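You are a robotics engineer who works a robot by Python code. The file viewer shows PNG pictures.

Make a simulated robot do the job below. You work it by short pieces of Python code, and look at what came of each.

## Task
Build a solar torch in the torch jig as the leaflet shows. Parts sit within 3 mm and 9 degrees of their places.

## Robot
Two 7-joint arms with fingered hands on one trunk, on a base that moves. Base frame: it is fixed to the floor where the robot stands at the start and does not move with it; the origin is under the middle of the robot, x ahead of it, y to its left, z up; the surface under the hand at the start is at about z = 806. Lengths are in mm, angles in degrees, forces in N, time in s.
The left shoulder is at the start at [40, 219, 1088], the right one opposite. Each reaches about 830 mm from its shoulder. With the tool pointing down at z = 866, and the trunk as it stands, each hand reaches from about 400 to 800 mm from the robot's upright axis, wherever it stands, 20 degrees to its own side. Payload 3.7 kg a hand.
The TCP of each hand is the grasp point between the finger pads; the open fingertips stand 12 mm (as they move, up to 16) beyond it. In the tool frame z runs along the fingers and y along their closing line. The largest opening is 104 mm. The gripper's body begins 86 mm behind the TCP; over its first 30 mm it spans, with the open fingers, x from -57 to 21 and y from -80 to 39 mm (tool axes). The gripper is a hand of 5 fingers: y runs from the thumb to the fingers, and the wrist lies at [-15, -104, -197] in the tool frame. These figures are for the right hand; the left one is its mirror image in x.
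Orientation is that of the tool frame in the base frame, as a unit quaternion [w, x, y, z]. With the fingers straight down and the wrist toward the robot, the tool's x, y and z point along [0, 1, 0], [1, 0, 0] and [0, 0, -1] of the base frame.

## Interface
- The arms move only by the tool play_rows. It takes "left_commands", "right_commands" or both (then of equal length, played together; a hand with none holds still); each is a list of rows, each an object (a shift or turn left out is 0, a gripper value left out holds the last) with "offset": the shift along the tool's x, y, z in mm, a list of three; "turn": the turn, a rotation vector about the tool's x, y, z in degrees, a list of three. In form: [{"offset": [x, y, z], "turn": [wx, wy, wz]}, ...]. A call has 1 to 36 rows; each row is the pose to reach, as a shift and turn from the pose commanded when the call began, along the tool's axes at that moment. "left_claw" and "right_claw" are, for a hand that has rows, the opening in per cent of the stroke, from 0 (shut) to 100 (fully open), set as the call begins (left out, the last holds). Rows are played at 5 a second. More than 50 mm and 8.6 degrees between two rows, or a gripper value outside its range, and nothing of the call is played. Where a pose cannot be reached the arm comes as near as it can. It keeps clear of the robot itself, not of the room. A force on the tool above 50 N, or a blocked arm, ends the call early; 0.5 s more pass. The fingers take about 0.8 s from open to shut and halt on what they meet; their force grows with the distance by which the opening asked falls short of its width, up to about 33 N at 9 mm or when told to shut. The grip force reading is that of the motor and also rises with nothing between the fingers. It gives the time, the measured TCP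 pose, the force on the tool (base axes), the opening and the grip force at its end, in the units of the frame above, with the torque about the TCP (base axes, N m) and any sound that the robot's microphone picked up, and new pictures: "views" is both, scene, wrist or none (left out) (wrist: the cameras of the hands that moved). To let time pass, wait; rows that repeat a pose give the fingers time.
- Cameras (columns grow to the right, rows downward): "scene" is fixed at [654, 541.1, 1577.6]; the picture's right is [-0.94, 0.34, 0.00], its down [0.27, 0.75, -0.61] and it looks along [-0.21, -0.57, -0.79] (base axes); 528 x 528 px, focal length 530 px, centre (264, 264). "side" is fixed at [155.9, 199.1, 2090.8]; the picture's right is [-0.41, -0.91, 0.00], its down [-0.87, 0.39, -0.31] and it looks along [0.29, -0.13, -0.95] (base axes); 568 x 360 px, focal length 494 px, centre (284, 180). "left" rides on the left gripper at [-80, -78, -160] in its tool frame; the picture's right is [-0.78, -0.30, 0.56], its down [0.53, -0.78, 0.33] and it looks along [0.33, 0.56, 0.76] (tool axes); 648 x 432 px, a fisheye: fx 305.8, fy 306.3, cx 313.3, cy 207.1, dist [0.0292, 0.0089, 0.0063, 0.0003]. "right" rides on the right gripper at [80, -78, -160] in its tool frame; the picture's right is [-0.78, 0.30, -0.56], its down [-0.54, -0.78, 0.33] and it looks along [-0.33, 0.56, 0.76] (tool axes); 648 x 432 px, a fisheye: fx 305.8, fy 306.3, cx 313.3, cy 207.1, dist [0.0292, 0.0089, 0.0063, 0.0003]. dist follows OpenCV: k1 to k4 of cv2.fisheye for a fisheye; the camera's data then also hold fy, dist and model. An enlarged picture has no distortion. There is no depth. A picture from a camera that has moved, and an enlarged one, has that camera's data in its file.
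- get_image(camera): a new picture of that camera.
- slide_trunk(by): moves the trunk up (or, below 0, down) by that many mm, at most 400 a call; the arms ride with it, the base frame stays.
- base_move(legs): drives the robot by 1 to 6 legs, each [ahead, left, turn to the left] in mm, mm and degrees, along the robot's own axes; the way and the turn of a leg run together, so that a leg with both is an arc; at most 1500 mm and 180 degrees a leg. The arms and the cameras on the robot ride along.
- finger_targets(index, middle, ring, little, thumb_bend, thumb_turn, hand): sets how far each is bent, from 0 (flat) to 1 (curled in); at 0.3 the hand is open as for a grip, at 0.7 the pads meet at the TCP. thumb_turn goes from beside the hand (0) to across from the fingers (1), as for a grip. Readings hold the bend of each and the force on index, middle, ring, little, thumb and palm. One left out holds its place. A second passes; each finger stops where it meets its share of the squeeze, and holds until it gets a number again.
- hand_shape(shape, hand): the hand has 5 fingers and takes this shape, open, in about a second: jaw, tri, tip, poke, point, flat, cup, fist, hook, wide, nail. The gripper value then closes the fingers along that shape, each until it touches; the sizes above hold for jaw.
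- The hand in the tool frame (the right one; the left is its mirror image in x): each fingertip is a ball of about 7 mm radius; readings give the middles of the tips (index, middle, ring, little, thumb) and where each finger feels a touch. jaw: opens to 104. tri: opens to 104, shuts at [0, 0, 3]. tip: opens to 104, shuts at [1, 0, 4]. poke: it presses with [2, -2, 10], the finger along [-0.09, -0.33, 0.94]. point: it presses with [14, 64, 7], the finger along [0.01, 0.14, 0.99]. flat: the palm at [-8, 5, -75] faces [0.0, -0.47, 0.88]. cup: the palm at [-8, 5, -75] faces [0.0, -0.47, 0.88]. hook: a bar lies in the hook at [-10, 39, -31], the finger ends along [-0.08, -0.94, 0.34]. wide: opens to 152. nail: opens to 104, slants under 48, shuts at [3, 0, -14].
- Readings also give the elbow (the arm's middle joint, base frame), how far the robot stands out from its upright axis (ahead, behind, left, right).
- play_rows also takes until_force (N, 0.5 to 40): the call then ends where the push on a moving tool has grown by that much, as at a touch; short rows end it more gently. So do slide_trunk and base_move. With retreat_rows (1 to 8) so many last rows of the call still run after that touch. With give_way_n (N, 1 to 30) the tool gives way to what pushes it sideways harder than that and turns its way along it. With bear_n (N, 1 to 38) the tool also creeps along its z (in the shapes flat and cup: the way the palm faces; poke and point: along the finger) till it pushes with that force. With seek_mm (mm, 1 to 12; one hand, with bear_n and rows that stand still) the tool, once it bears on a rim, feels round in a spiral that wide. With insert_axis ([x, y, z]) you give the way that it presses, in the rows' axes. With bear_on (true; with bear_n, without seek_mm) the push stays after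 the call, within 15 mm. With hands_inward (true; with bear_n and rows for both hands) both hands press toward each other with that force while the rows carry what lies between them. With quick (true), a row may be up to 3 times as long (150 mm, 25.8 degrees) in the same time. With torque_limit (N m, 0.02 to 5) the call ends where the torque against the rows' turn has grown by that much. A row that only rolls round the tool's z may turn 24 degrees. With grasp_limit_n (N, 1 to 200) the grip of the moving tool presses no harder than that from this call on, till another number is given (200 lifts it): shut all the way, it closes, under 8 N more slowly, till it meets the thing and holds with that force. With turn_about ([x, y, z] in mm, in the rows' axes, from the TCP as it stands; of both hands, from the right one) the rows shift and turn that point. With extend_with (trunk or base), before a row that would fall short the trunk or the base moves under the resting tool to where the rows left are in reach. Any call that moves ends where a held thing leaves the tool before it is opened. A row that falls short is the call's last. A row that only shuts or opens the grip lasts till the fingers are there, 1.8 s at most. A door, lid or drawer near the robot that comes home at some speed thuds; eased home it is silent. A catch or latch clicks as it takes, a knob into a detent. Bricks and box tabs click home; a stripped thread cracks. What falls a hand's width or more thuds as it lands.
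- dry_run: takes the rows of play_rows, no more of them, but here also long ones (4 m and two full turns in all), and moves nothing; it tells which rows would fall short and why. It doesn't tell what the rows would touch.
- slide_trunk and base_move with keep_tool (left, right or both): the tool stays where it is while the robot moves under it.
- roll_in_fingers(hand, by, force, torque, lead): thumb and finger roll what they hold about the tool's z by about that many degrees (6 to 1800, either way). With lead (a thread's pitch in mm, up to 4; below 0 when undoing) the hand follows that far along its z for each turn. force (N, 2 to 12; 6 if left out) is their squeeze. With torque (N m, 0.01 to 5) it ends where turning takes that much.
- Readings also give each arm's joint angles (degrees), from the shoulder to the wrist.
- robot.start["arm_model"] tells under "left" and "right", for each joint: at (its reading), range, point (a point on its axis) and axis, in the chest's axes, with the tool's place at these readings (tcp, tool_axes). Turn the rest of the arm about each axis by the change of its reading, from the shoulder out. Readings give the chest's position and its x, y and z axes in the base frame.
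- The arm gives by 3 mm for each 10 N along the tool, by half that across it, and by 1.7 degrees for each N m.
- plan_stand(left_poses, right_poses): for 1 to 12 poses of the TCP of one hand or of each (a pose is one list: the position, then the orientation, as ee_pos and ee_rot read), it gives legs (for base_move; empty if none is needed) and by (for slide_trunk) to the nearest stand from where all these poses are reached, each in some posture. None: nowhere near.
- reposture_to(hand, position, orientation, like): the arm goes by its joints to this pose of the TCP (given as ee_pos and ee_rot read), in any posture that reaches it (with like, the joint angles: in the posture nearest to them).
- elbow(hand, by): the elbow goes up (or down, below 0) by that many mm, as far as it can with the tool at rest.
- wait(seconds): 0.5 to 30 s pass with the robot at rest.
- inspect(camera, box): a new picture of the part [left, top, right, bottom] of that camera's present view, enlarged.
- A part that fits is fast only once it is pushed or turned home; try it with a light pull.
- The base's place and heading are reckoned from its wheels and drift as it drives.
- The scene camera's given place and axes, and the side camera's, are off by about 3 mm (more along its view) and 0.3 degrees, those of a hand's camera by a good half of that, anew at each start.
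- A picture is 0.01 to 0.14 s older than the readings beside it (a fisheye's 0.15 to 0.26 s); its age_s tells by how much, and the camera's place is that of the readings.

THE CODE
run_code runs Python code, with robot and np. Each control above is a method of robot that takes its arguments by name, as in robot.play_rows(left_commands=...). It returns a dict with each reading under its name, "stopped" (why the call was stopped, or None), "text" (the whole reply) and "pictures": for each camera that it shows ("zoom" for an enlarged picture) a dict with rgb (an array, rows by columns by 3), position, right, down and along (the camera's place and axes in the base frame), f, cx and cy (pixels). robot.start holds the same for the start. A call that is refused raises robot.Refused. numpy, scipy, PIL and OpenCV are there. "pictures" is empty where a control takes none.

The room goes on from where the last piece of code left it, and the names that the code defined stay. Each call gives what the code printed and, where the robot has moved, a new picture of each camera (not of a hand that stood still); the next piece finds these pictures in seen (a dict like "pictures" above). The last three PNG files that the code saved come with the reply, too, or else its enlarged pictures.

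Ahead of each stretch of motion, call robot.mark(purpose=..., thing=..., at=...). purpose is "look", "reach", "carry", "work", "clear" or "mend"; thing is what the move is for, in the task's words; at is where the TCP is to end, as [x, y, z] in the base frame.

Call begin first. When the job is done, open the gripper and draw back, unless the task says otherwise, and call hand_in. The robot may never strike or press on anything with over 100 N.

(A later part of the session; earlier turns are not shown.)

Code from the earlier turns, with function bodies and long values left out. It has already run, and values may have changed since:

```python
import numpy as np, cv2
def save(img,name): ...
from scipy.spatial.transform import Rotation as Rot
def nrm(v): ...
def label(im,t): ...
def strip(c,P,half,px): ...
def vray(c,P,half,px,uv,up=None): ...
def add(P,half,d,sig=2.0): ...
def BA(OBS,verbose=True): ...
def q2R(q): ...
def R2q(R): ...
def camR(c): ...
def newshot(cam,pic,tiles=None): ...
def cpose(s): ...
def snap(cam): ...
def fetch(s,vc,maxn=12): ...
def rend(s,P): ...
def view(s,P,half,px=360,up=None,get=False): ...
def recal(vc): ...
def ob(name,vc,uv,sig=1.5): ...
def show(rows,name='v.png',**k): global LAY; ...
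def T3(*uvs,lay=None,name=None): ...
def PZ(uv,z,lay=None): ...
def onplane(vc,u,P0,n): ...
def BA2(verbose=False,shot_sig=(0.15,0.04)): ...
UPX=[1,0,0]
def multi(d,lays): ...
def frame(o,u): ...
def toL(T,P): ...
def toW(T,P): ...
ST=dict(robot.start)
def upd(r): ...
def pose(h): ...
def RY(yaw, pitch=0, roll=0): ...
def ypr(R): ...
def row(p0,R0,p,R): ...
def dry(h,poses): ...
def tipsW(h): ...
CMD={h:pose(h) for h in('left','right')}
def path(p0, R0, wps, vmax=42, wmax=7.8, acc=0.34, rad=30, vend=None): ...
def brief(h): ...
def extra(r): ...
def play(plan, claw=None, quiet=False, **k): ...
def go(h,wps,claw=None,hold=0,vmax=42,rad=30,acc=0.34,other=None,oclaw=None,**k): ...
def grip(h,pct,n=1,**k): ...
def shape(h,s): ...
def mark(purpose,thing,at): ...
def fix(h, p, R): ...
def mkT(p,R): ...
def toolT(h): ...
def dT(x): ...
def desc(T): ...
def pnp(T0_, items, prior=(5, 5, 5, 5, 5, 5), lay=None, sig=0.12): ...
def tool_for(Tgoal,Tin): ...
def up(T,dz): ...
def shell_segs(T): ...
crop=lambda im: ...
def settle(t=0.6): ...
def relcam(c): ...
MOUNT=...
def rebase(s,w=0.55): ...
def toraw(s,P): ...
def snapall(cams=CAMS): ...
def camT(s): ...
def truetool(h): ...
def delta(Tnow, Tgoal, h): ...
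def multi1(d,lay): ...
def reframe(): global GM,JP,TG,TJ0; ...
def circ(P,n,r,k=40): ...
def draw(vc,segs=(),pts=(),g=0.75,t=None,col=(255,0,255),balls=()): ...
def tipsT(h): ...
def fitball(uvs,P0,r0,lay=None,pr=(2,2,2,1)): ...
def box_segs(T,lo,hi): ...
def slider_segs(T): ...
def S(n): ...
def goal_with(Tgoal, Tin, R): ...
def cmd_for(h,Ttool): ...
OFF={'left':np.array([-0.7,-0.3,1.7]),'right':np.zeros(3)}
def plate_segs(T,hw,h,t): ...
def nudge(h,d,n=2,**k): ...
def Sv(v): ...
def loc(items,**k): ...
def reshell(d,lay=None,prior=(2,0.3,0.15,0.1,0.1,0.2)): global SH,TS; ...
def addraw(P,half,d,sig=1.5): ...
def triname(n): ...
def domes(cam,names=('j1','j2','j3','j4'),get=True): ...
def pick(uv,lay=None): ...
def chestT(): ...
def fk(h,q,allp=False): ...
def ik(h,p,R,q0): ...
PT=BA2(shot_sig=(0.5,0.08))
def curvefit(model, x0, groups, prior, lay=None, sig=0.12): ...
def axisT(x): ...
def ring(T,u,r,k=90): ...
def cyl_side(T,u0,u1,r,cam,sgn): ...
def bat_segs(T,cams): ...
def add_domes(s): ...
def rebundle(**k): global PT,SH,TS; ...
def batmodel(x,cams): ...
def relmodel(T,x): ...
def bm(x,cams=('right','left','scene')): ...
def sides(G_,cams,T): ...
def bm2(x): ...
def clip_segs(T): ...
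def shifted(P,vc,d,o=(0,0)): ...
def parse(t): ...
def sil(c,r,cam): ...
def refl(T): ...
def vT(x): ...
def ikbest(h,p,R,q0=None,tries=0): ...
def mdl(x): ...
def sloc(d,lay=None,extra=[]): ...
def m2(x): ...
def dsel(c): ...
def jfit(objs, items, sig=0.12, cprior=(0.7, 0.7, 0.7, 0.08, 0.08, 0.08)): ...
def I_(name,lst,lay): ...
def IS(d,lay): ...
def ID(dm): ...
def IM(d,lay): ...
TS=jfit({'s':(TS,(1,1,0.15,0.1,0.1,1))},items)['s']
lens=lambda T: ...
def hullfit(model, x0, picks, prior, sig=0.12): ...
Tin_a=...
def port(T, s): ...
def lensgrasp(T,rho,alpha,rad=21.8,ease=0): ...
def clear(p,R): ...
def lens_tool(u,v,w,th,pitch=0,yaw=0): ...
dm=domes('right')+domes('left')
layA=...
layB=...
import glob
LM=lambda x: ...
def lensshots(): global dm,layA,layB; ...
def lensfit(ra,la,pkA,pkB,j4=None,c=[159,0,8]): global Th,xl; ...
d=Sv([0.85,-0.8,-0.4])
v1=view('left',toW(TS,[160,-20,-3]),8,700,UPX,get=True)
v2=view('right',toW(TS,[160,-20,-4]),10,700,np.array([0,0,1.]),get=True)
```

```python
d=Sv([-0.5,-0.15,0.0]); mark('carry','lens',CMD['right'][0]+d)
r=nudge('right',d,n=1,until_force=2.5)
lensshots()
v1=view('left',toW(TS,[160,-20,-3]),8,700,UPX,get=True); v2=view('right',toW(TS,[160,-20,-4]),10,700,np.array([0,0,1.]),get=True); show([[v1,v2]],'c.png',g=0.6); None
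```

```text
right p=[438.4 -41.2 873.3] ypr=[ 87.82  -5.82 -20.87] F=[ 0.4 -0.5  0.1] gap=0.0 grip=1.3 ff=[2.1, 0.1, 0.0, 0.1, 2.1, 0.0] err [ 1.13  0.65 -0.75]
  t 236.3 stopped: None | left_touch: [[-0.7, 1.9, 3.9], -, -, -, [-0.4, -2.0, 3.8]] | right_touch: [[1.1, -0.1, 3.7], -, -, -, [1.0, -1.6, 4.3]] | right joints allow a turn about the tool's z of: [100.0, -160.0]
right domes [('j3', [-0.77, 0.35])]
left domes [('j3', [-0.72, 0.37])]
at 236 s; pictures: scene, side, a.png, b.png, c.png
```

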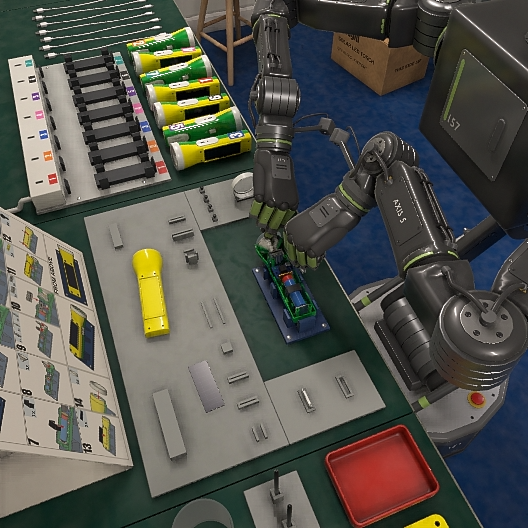

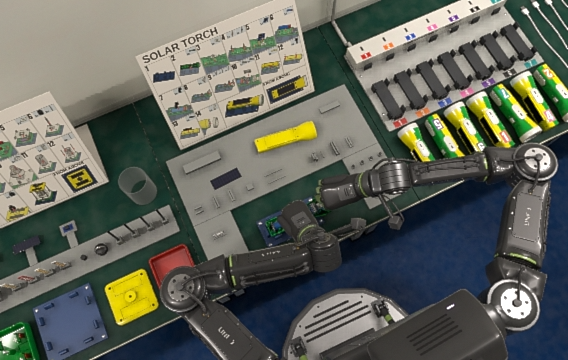

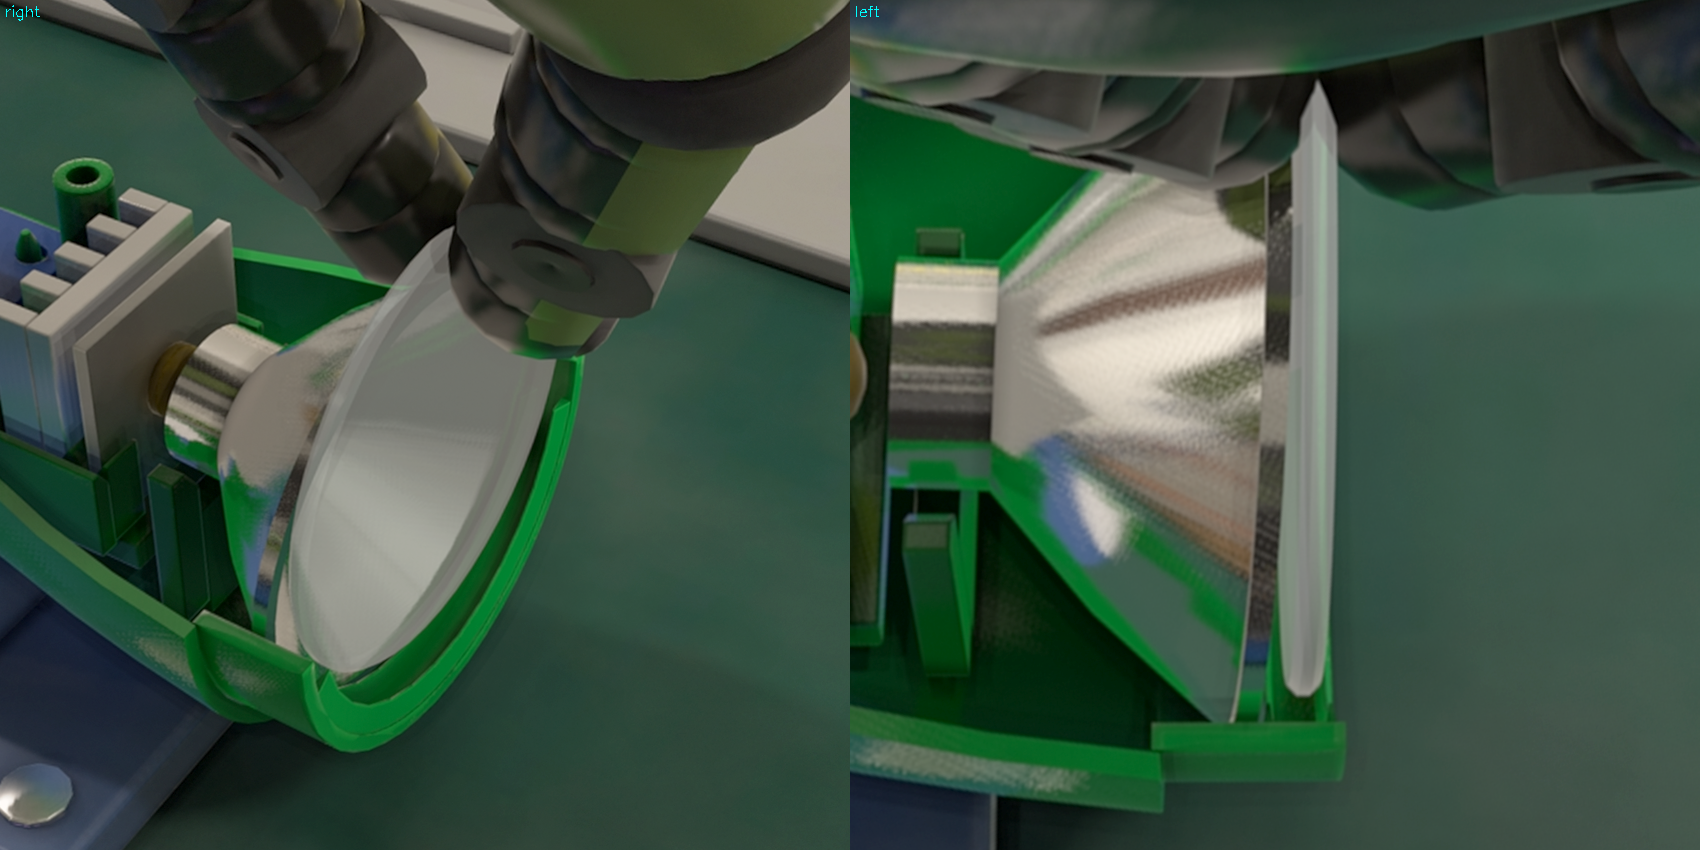

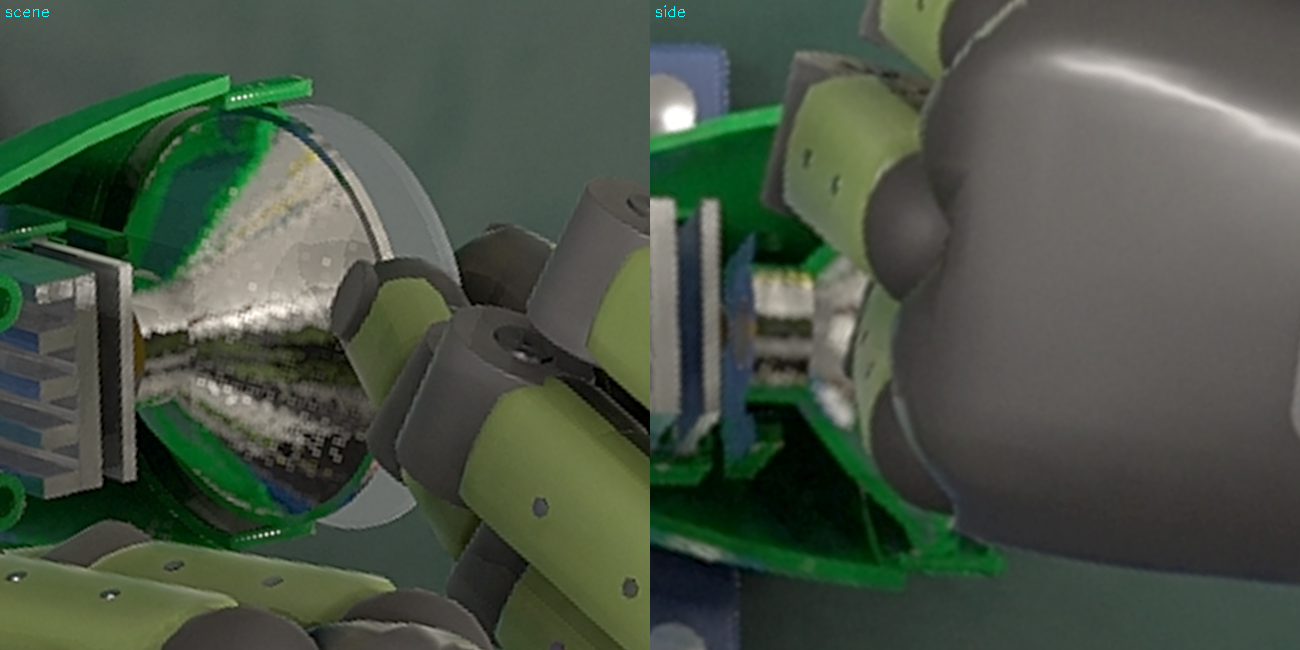

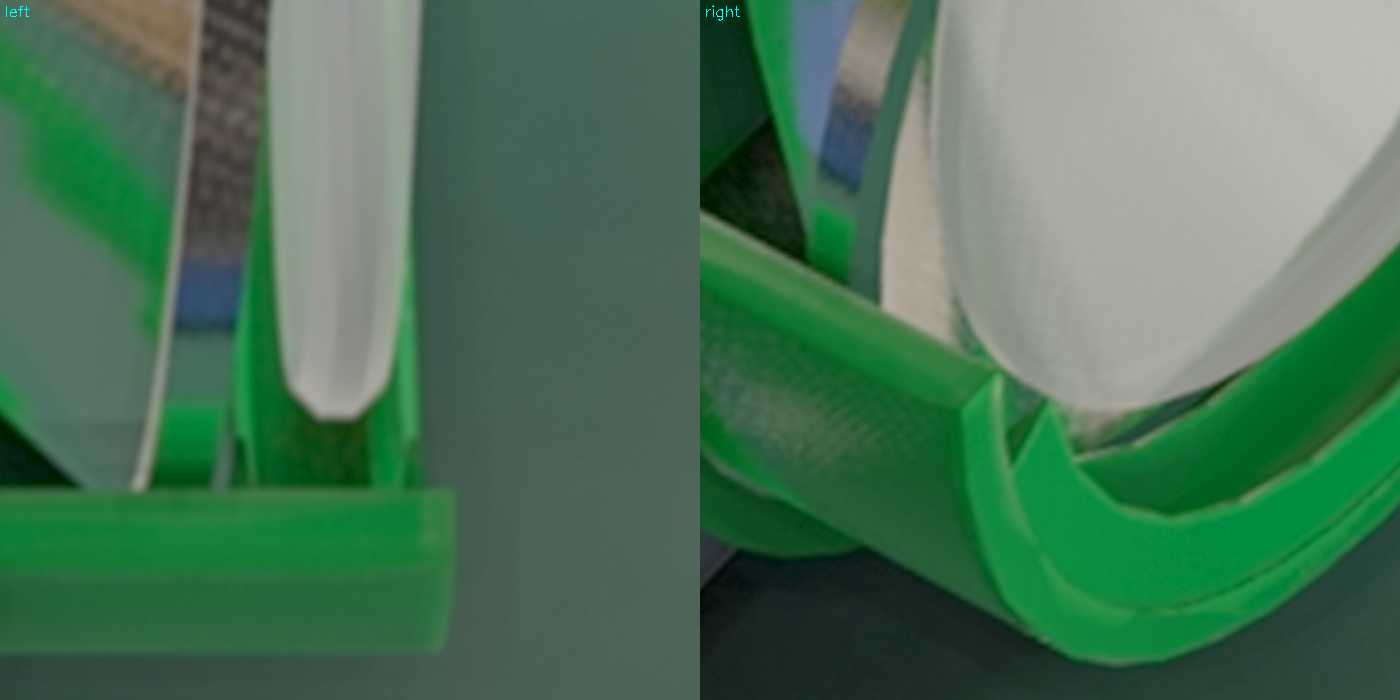

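```python
mark('clear','lens',CMD['right'][0])
r=grip('right',14,n=2)
lensshots()
```

```text
right p=[438.4 -41.1 873.3] ypr=[ 87.82  -5.82 -20.87] F=[ 0.3 -0.1  0. ] gap=11.4 grip=0.1 ff=[0.0, 0.1, 0.0, 0.0, 0.0, 0.0] err [ 1.13  0.75 -0.75]
  t 237.8 stopped: None | left_mean force: [0.21, -0.19, 0.0] | left_touch: [[-1.3, 2.6, 3.7], -, -, -, [-1.6, -2.6, 2.6]] | right_mean force: [-0.05, 0.14, -0.11] | right joints allow a turn about the tool's z of: [100.0, -160.0]
right domes [('j3', [-0.21, 0.17])]
left domes [('j3', [-0.69, 0.36])]
at 238 s; pictures: scene, right, side, a.png, b.png
```

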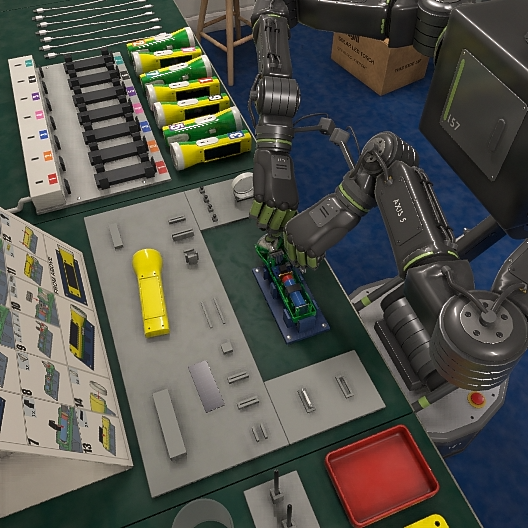

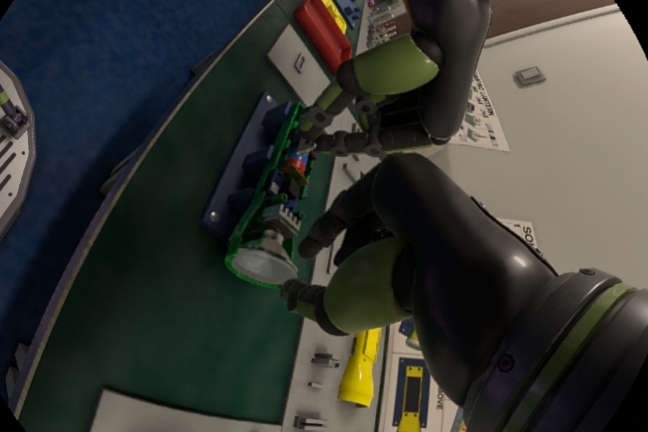

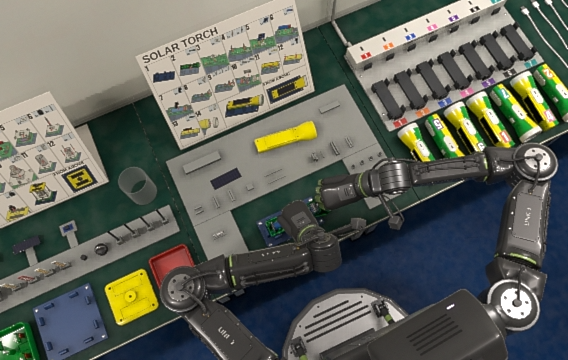

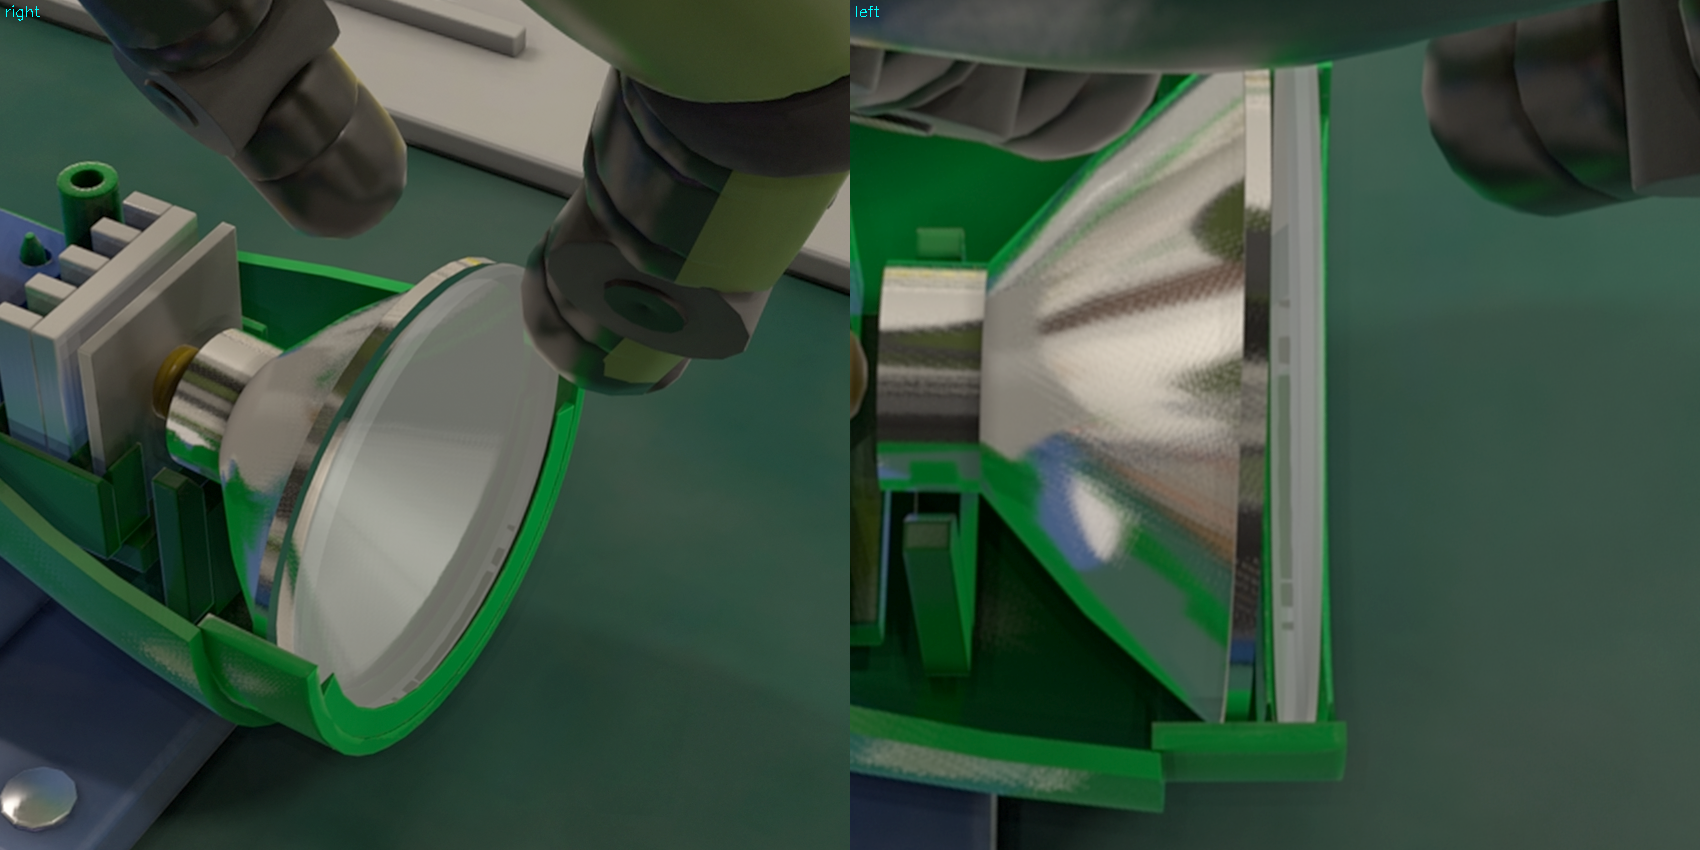

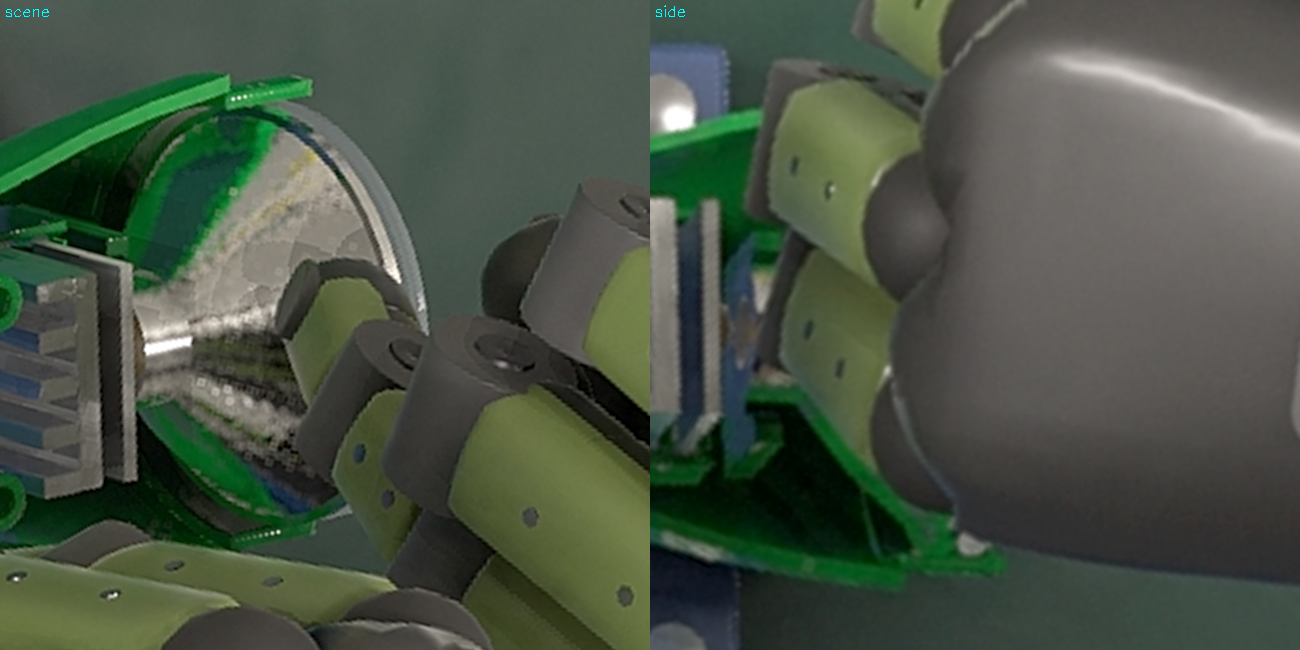

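```python
print([k for k in PT])
print(brief('left'))
vs=[view('scene',[655,-30,815],110,900,UPX,get=True),view('side',[655,-30,815],110,900,UPX,get=True)]
layY=show([vs],'a.png')
z=robot.inspect(camera='side',box=[135,5,320,150])['pictures']['zoom']['rgb']; save(cv2.resize(z,None,fx=2.2,fy=2.2,interpolation=cv2.INTER_CUBIC),'b.png')
print(sorted(glob.glob('*.png')))
```

```text
['Afif', 'Afof', 'Afor', 'Anof', 'Anor', 'Bfof', 'Bfor', 'Bnof', 'Bnor', 'Cfof', 'Cfor', 'Cnof', 'Cnor', 'Efc', 'Eff', 'Efr', 'Sf', 'Sn', 'b1', 'b2', 'c1', 'c2', 'c3', 'c4', 'eh1', 'eh2', 'g_ff', 'g_fn', 'g_hf', 'g_hn', 'g_minus', 'g_nb', 'g_nff', 'g_nfr', 'g_nnf', 'g_nnr', 'g_pinf', 'g_pinn', 'g_plus', 'g_postf', 'g_postn', 'g_rf', 'g_ribff', 'g_ribfr', 'g_rn', 'g_tf', 'g_tn', 'g_wff', 'g_wfr', 'g_wnr', 'h_ff', 'h_fn', 'h_hf', 'h_hn', 'h_minus', 'h_nnf', 'h_nnr', 'h_plus', 'h_postf', 'h_postn', 'h_tf', 'h_tn', 'h_wff', 'h_wfr', 'h_wnr', 'j1', 'j2', 'j3', 'j4', 'k1', 'k2', 'l1', 'l2', 'lh1', 'lh2', 'p1', 'p2', 'p3', 'pc1', 'pc2', 'pc3', 'pc4', 'ph1', 'ph2', 'r1', 'r2', 'r3', 'r4', 's1', 's2', 's3', 's4', 'w1', 'w2', 'w3', 'w4', 'Bcore_py_in', 'Bcore_my_in', 'Bridge_py', 'Bridge_my', 'Bhold_my_in', 'Binfl_py', 'Acore_py_in', 'Acore_my_in', 'Acore_py_out', 'Acore_my_out', 'Aridge_py', 'Aridge_my']
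left p=[408.5  48.1 882.5] ypr=[ 4.87 -4.62 -0.12] F=[-0.5 -0.2 -0.1] gap=1.1 grip=5.8 ff=[5.9, 0.0, 0.0, 0.0, 5.9, 0.1]
['a.png', 'b.png', 'c.png', 'l1.png', 'l2.png', 'l3.png', 'leaf.png', 'v.png', 'v2.png']
at 238 s; pictures: a.png, b.png
```

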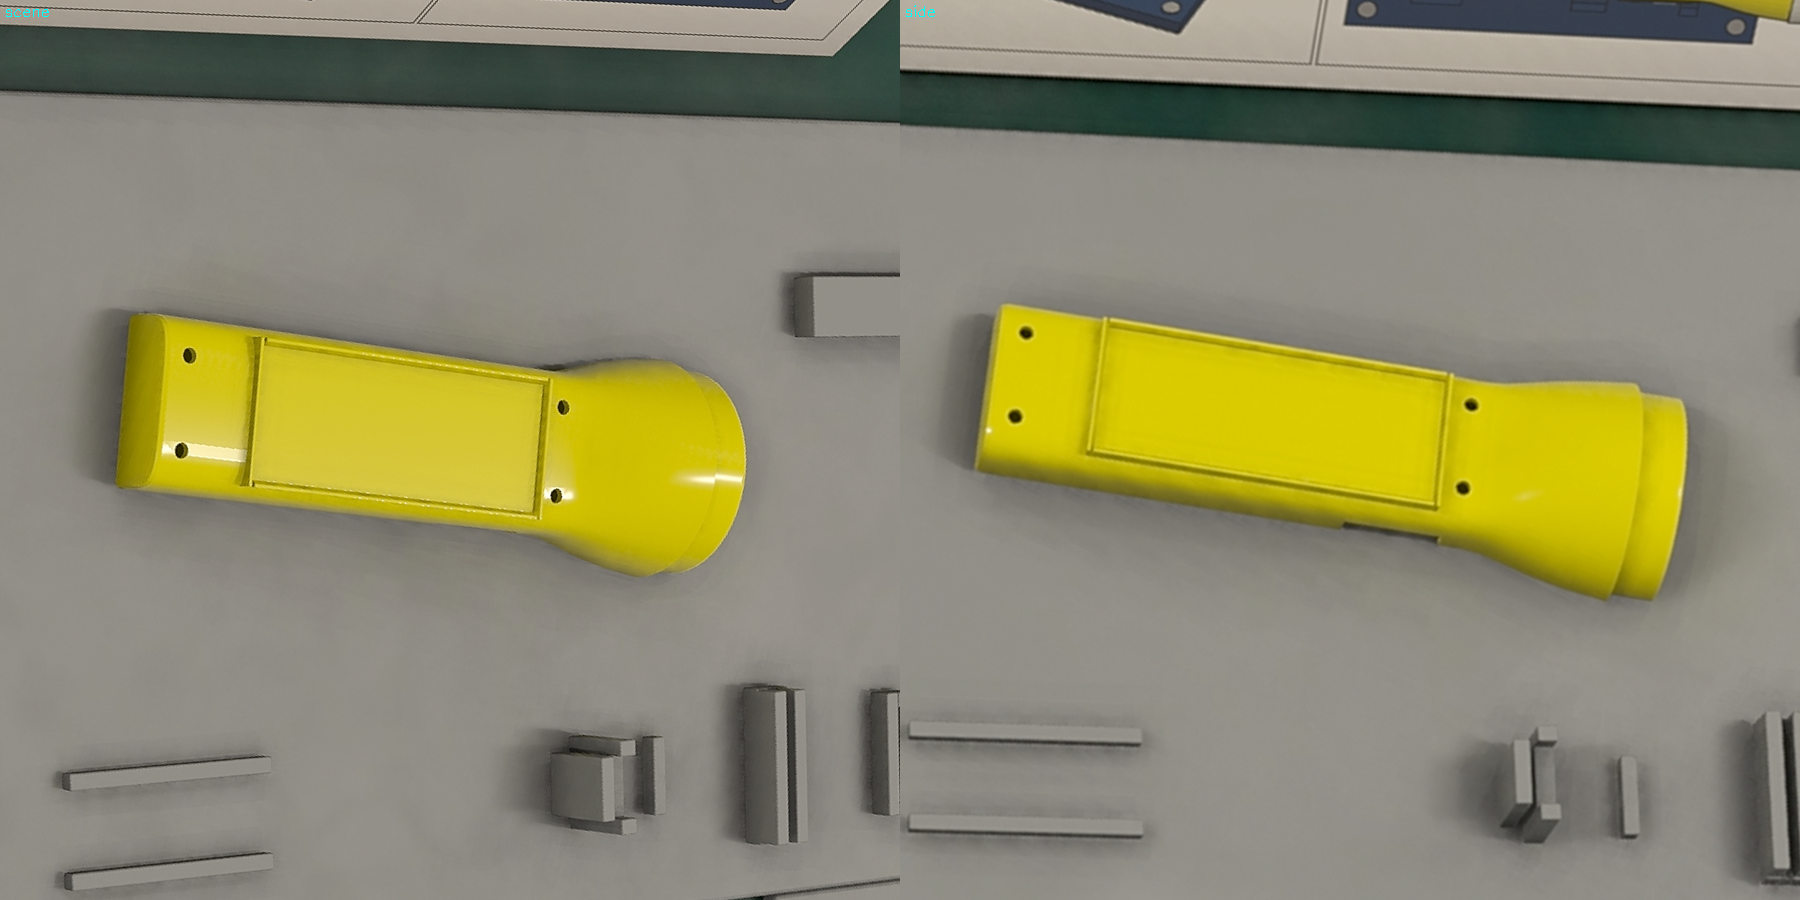

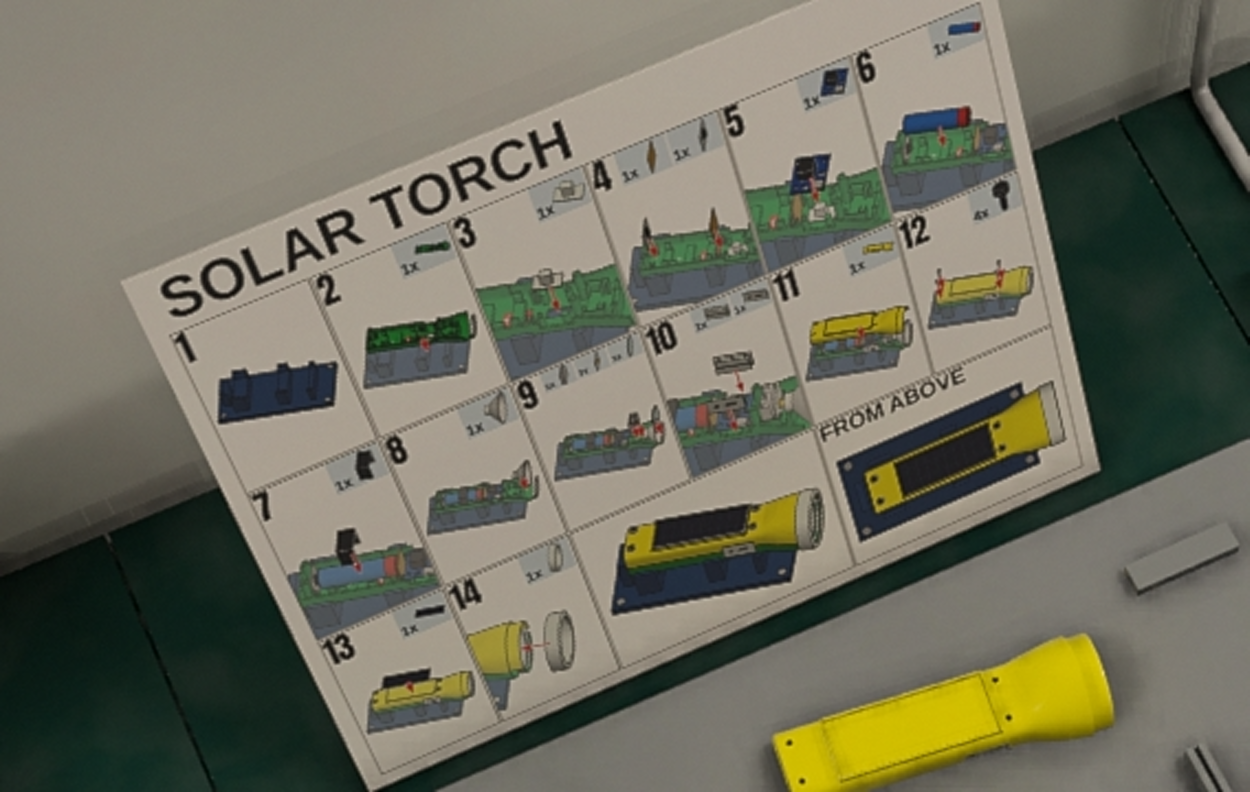

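```python
pr={'y_rf':((189,355),(1025,332)),'y_rn':((181,450),(1015,416)),'y_ff':((563,407),(1471,404)),'y_fn':((556,495),(1463,488)),
'yf_rf':((263,337),(1105,318)),'yf_rn':((252,486),(1088,453)),'yf_ff':((552,380),(1453,374)),'yf_fn':((541,518),(1438,509))}
for k,(a,b) in pr.items():
    P,res=T3(a,b,lay=layY); PT[k]=P; print(k,P,np.round(res,2))
o=(PT['y_rf']+PT['y_rn'])/2; f=(PT['y_ff']+PT['y_fn'])/2; yawY=np.degrees(np.arctan2(*(f-o)[[1,0]])); print(o,f,yawY,np.linalg.norm(f-o))
TY=mkT([o[0],o[1],807],Rot.from_euler('z',yawY,degrees=True).as_matrix())
for k in pr: print(k,toL(TY,PT[k]))
for nm,u in dict(n0=(1342,526),n1=(1439,544),rear_n=(977,470),hn=(1607,599),tn=(1652,600),srear=(118,486),sfar=(130,316)).items(): print(nm,toL(TY,PZ(u,807,layY)))
vs=[view('right',toW(TY,[80,0,8]),105,1000,np.array([0,0,1.]),get=True),view('left',toW(TY,[80,0,8]),105,900,np.array([0,0,1.]),get=True)]
show([vs],'a.png'); None
```

```text
y_rf [676.78  51.48 823.73] [0.04 0.04]
y_rn [654.94  53.42 823.38] [0.02 0.02]
y_ff [665.69 -58.48 823.59] [0.07 0.07]
y_fn [643.86 -56.48 823.2 ] [0.06 0.06]
yf_rf [681.18  32.23 825.52] [0.1 0.1]
yf_rn [646.24  35.56 825.45] [0.48 0.48]
yf_ff [672.36 -53.58 825.54] [0.19 0.19]
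yf_fn [637.9  -50.25 824.64] [0.54 0.54]
[665.86  52.45 823.55] [654.77 -57.48 823.4 ] -95.7600801175901 110.48656226624182
y_rf [-0.13 10.96 16.73]
y_rn [  0.13 -10.96  16.38]
y_ff [110.39  10.96  16.59]
y_fn [110.58 -10.96  16.2 ]
yf_rf [18.58 17.27 18.52]
yf_rn [ 18.78 -17.83  18.45]
yf_ff [104.84  17.11  18.54]
yf_fn [104.99 -17.52  17.64]
n0 [ 84.28 -19.43   0.  ]
n1 [108.63 -20.12   0.  ]
rear_n [ -6.08 -19.91   0.  ]
hn [151.57 -27.51   0.  ]
tn [162.81 -25.92   0.  ]
srear [ -5.8  -19.94   0.  ]
sfar [-6.51 19.73  0.  ]
at 238 s; pictures: a.png
```

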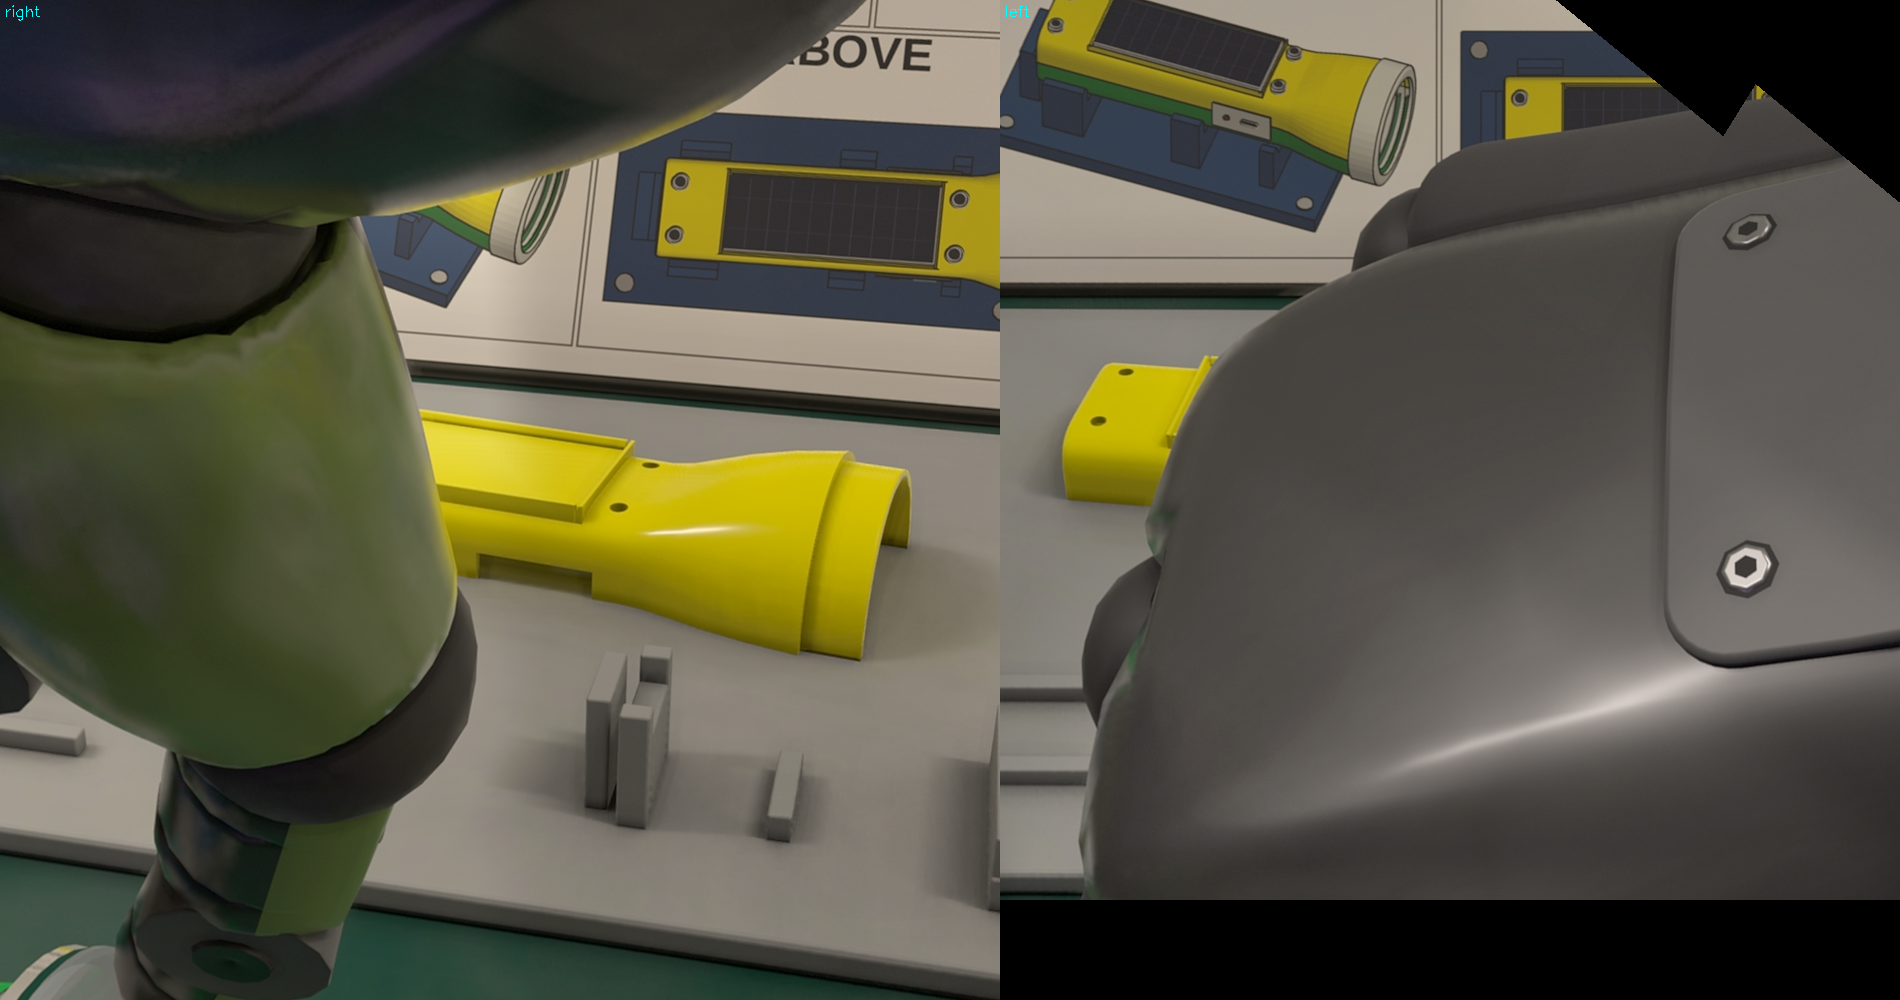

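```python
print(desc(Tin_a)); print('tips in plate',toL(Tin_a,np.array(ST['left_fingertips'])), ST['left_touch'] if 'left_touch' in ST else None)
Tg=TS@mkT([95.75,-19.6,17],np.eye(3)); pl,Rl=tool_for(Tg,Tin_a); print(pl,ypr(Rl))
print('left cam',toL(TS,(mkT(pl,Rl)@MOUNT['left'])[:3,3]))
for p,R in [([505,-62,885],RY(85,-6,-5)),([520,-50,880],RY(80,-6,-8)),([515,-55,880],RY(88,-6,-12))]:
    print(p,'right cam',toL(TS,(mkT(p,R)@MOUNT['right'])[:3,3]), dry('right',[(np.array(p,float),R)])[:200])
print(port(np.eye(4),-1)[0] if True else '')
```

```text
p=[0.12 0.73 2.01] rot=[   6.14 -179.69   -7.12]
tips in plate [[  0.94   5.68  -1.44]
 [ -7.16  -8.23  59.16]
 [-24.12 -11.26  67.37]
 [-36.87 -14.27  72.87]
 [  1.1   -8.38  -1.56]] [[-1.3, 2.6, 3.7], None, None, None, [-1.6, -2.6, 2.6]]
[412.4   21.08 861.58] [ 4.62 -4.64 -0.23]
left cam [ 181.31 -105.25  172.59]
[505, -62, 885] right cam [263.88 -31.02 185.82] every row is in reach
right fingertips at the last pose, as now bent (base frame): [[506.0, -49.0, 882.0], [508.0, -73.0, 932.0], [523.0, -78.0, 942.0], [534.0, -80.0, 949.0], [503.0, -79.0, 880.0]]
[520, -50, 880] right cam [240.83 -30.41 175.74] every row is in reach
right fingertips at the last pose, as now bent (base frame): [[523.0, -37.0, 877.0], [520.0, -60.0, 928.0], [534.0, -67.0, 938.0], [543.0, -70.0, 946.0], [517.0, -67.0, 875.0]]
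[515, -55, 880] right cam [260.1  -34.24 168.35] every row is in reach
right fingertips at the last pose, as now bent (base frame): [[516.0, -42.0, 877.0], [513.0, -65.0, 928.0], [527.0, -70.0, 939.0], [536.0, -72.0, 947.0], [515.0, -72.0, 875.0]]
[[-12.    -1.27 -12.2 ]
 [ 12.    -1.27 -12.2 ]
 [ 12.     1.27 -12.2 ]
 [-12.     1.27 -12.2 ]
 [-12.    -1.27 -12.2 ]]
at 238 s; pictures: scene, side
```

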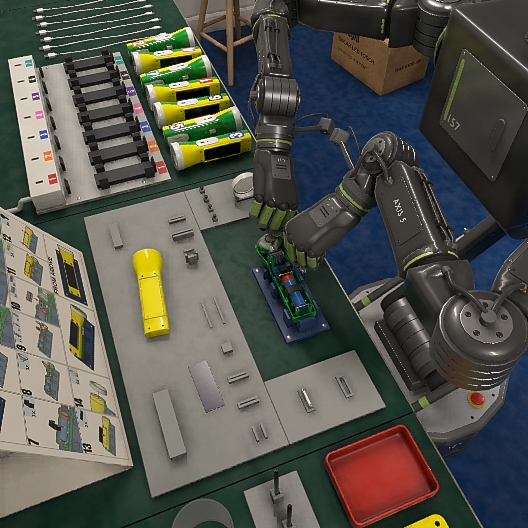

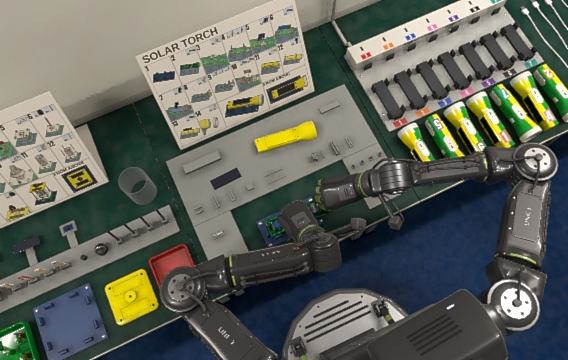

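```python
pr_=np.array([530,-55,882.]); Rr_=RY(80,-6,-8)
p0,R0=CMD['right']
PR=path(p0,R0,[(p0+[2,0,22],R0,14),(pr_+[-20,0,14],Rr_),(pr_,Rr_)],rad=[10,20])
Tg=TS@mkT([95.75,-19.6,17.5],np.eye(3)); pl,Rl=tool_for(Tg,Tin_a); pl=pl-OFF['left']
PL=[CMD['left']]*3+path(*CMD['left'],[(pl+[0,0,10],Rl),(pl,Rl,5)],rad=8); PL+=[PL[-1]]*2
print(len(PR),len(PL))
mark('carry','port plate',pl)
r=play({'right':PR,'left':PL})
def portshots(s,w=8):
    global dm,layA,layB
    snapall(); dm=domes('right')+domes('left'); C=toW(TS,[96,19.6*s,w]); Z=np.array([0,0,1.])
    layA=show([[view('left',C,26,900,Z,get=True),view('right',C,26,900,Z,get=True)]],'a.png')
    layB=show([[view('scene',C,30,650,UPX,get=True),view('side',C,30,650,UPX,get=True)]],'b.png')
portshots(-1)
```

```text
7 10
right p=[530.1 -55.4 879.4] ypr=[80.07 -6.01 -8.23] F=[0.5 0.6 0.2] gap=11.4 grip=0.1 ff=[0.1, 0.1, 0.0, 0.1, 0.0, 0.0] err [ 0.1 -0.4 -2.6]
left p=[410.9  20.1 860.4] ypr=[ 5.03 -4.62 -0.12] F=[-0.3  0.7  0.1] gap=1.1 grip=6.1 ff=[5.9, 0.0, 0.0, 0.0, 5.9, 0.1] err [-1.3  -0.98 -1.24]
  t 239.8 stopped: None | left_mean force: [-0.34, -0.2, -0.49] | left_touch: [[-1.1, 1.9, 3.7], -, -, -, [-1.2, -2.6, 3.0]] | right_mean force: [-0.21, -0.63, 0.11] | left joints allow a turn about the tool's z of: [260.0, -70.0] | right joints allow a turn about the tool's z of: [190.0, -140.0]
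right domes []
left domes [('j3', [0.09, 0.49])]
at 240 s; pictures: scene, right, left, side, a.png, b.png
```

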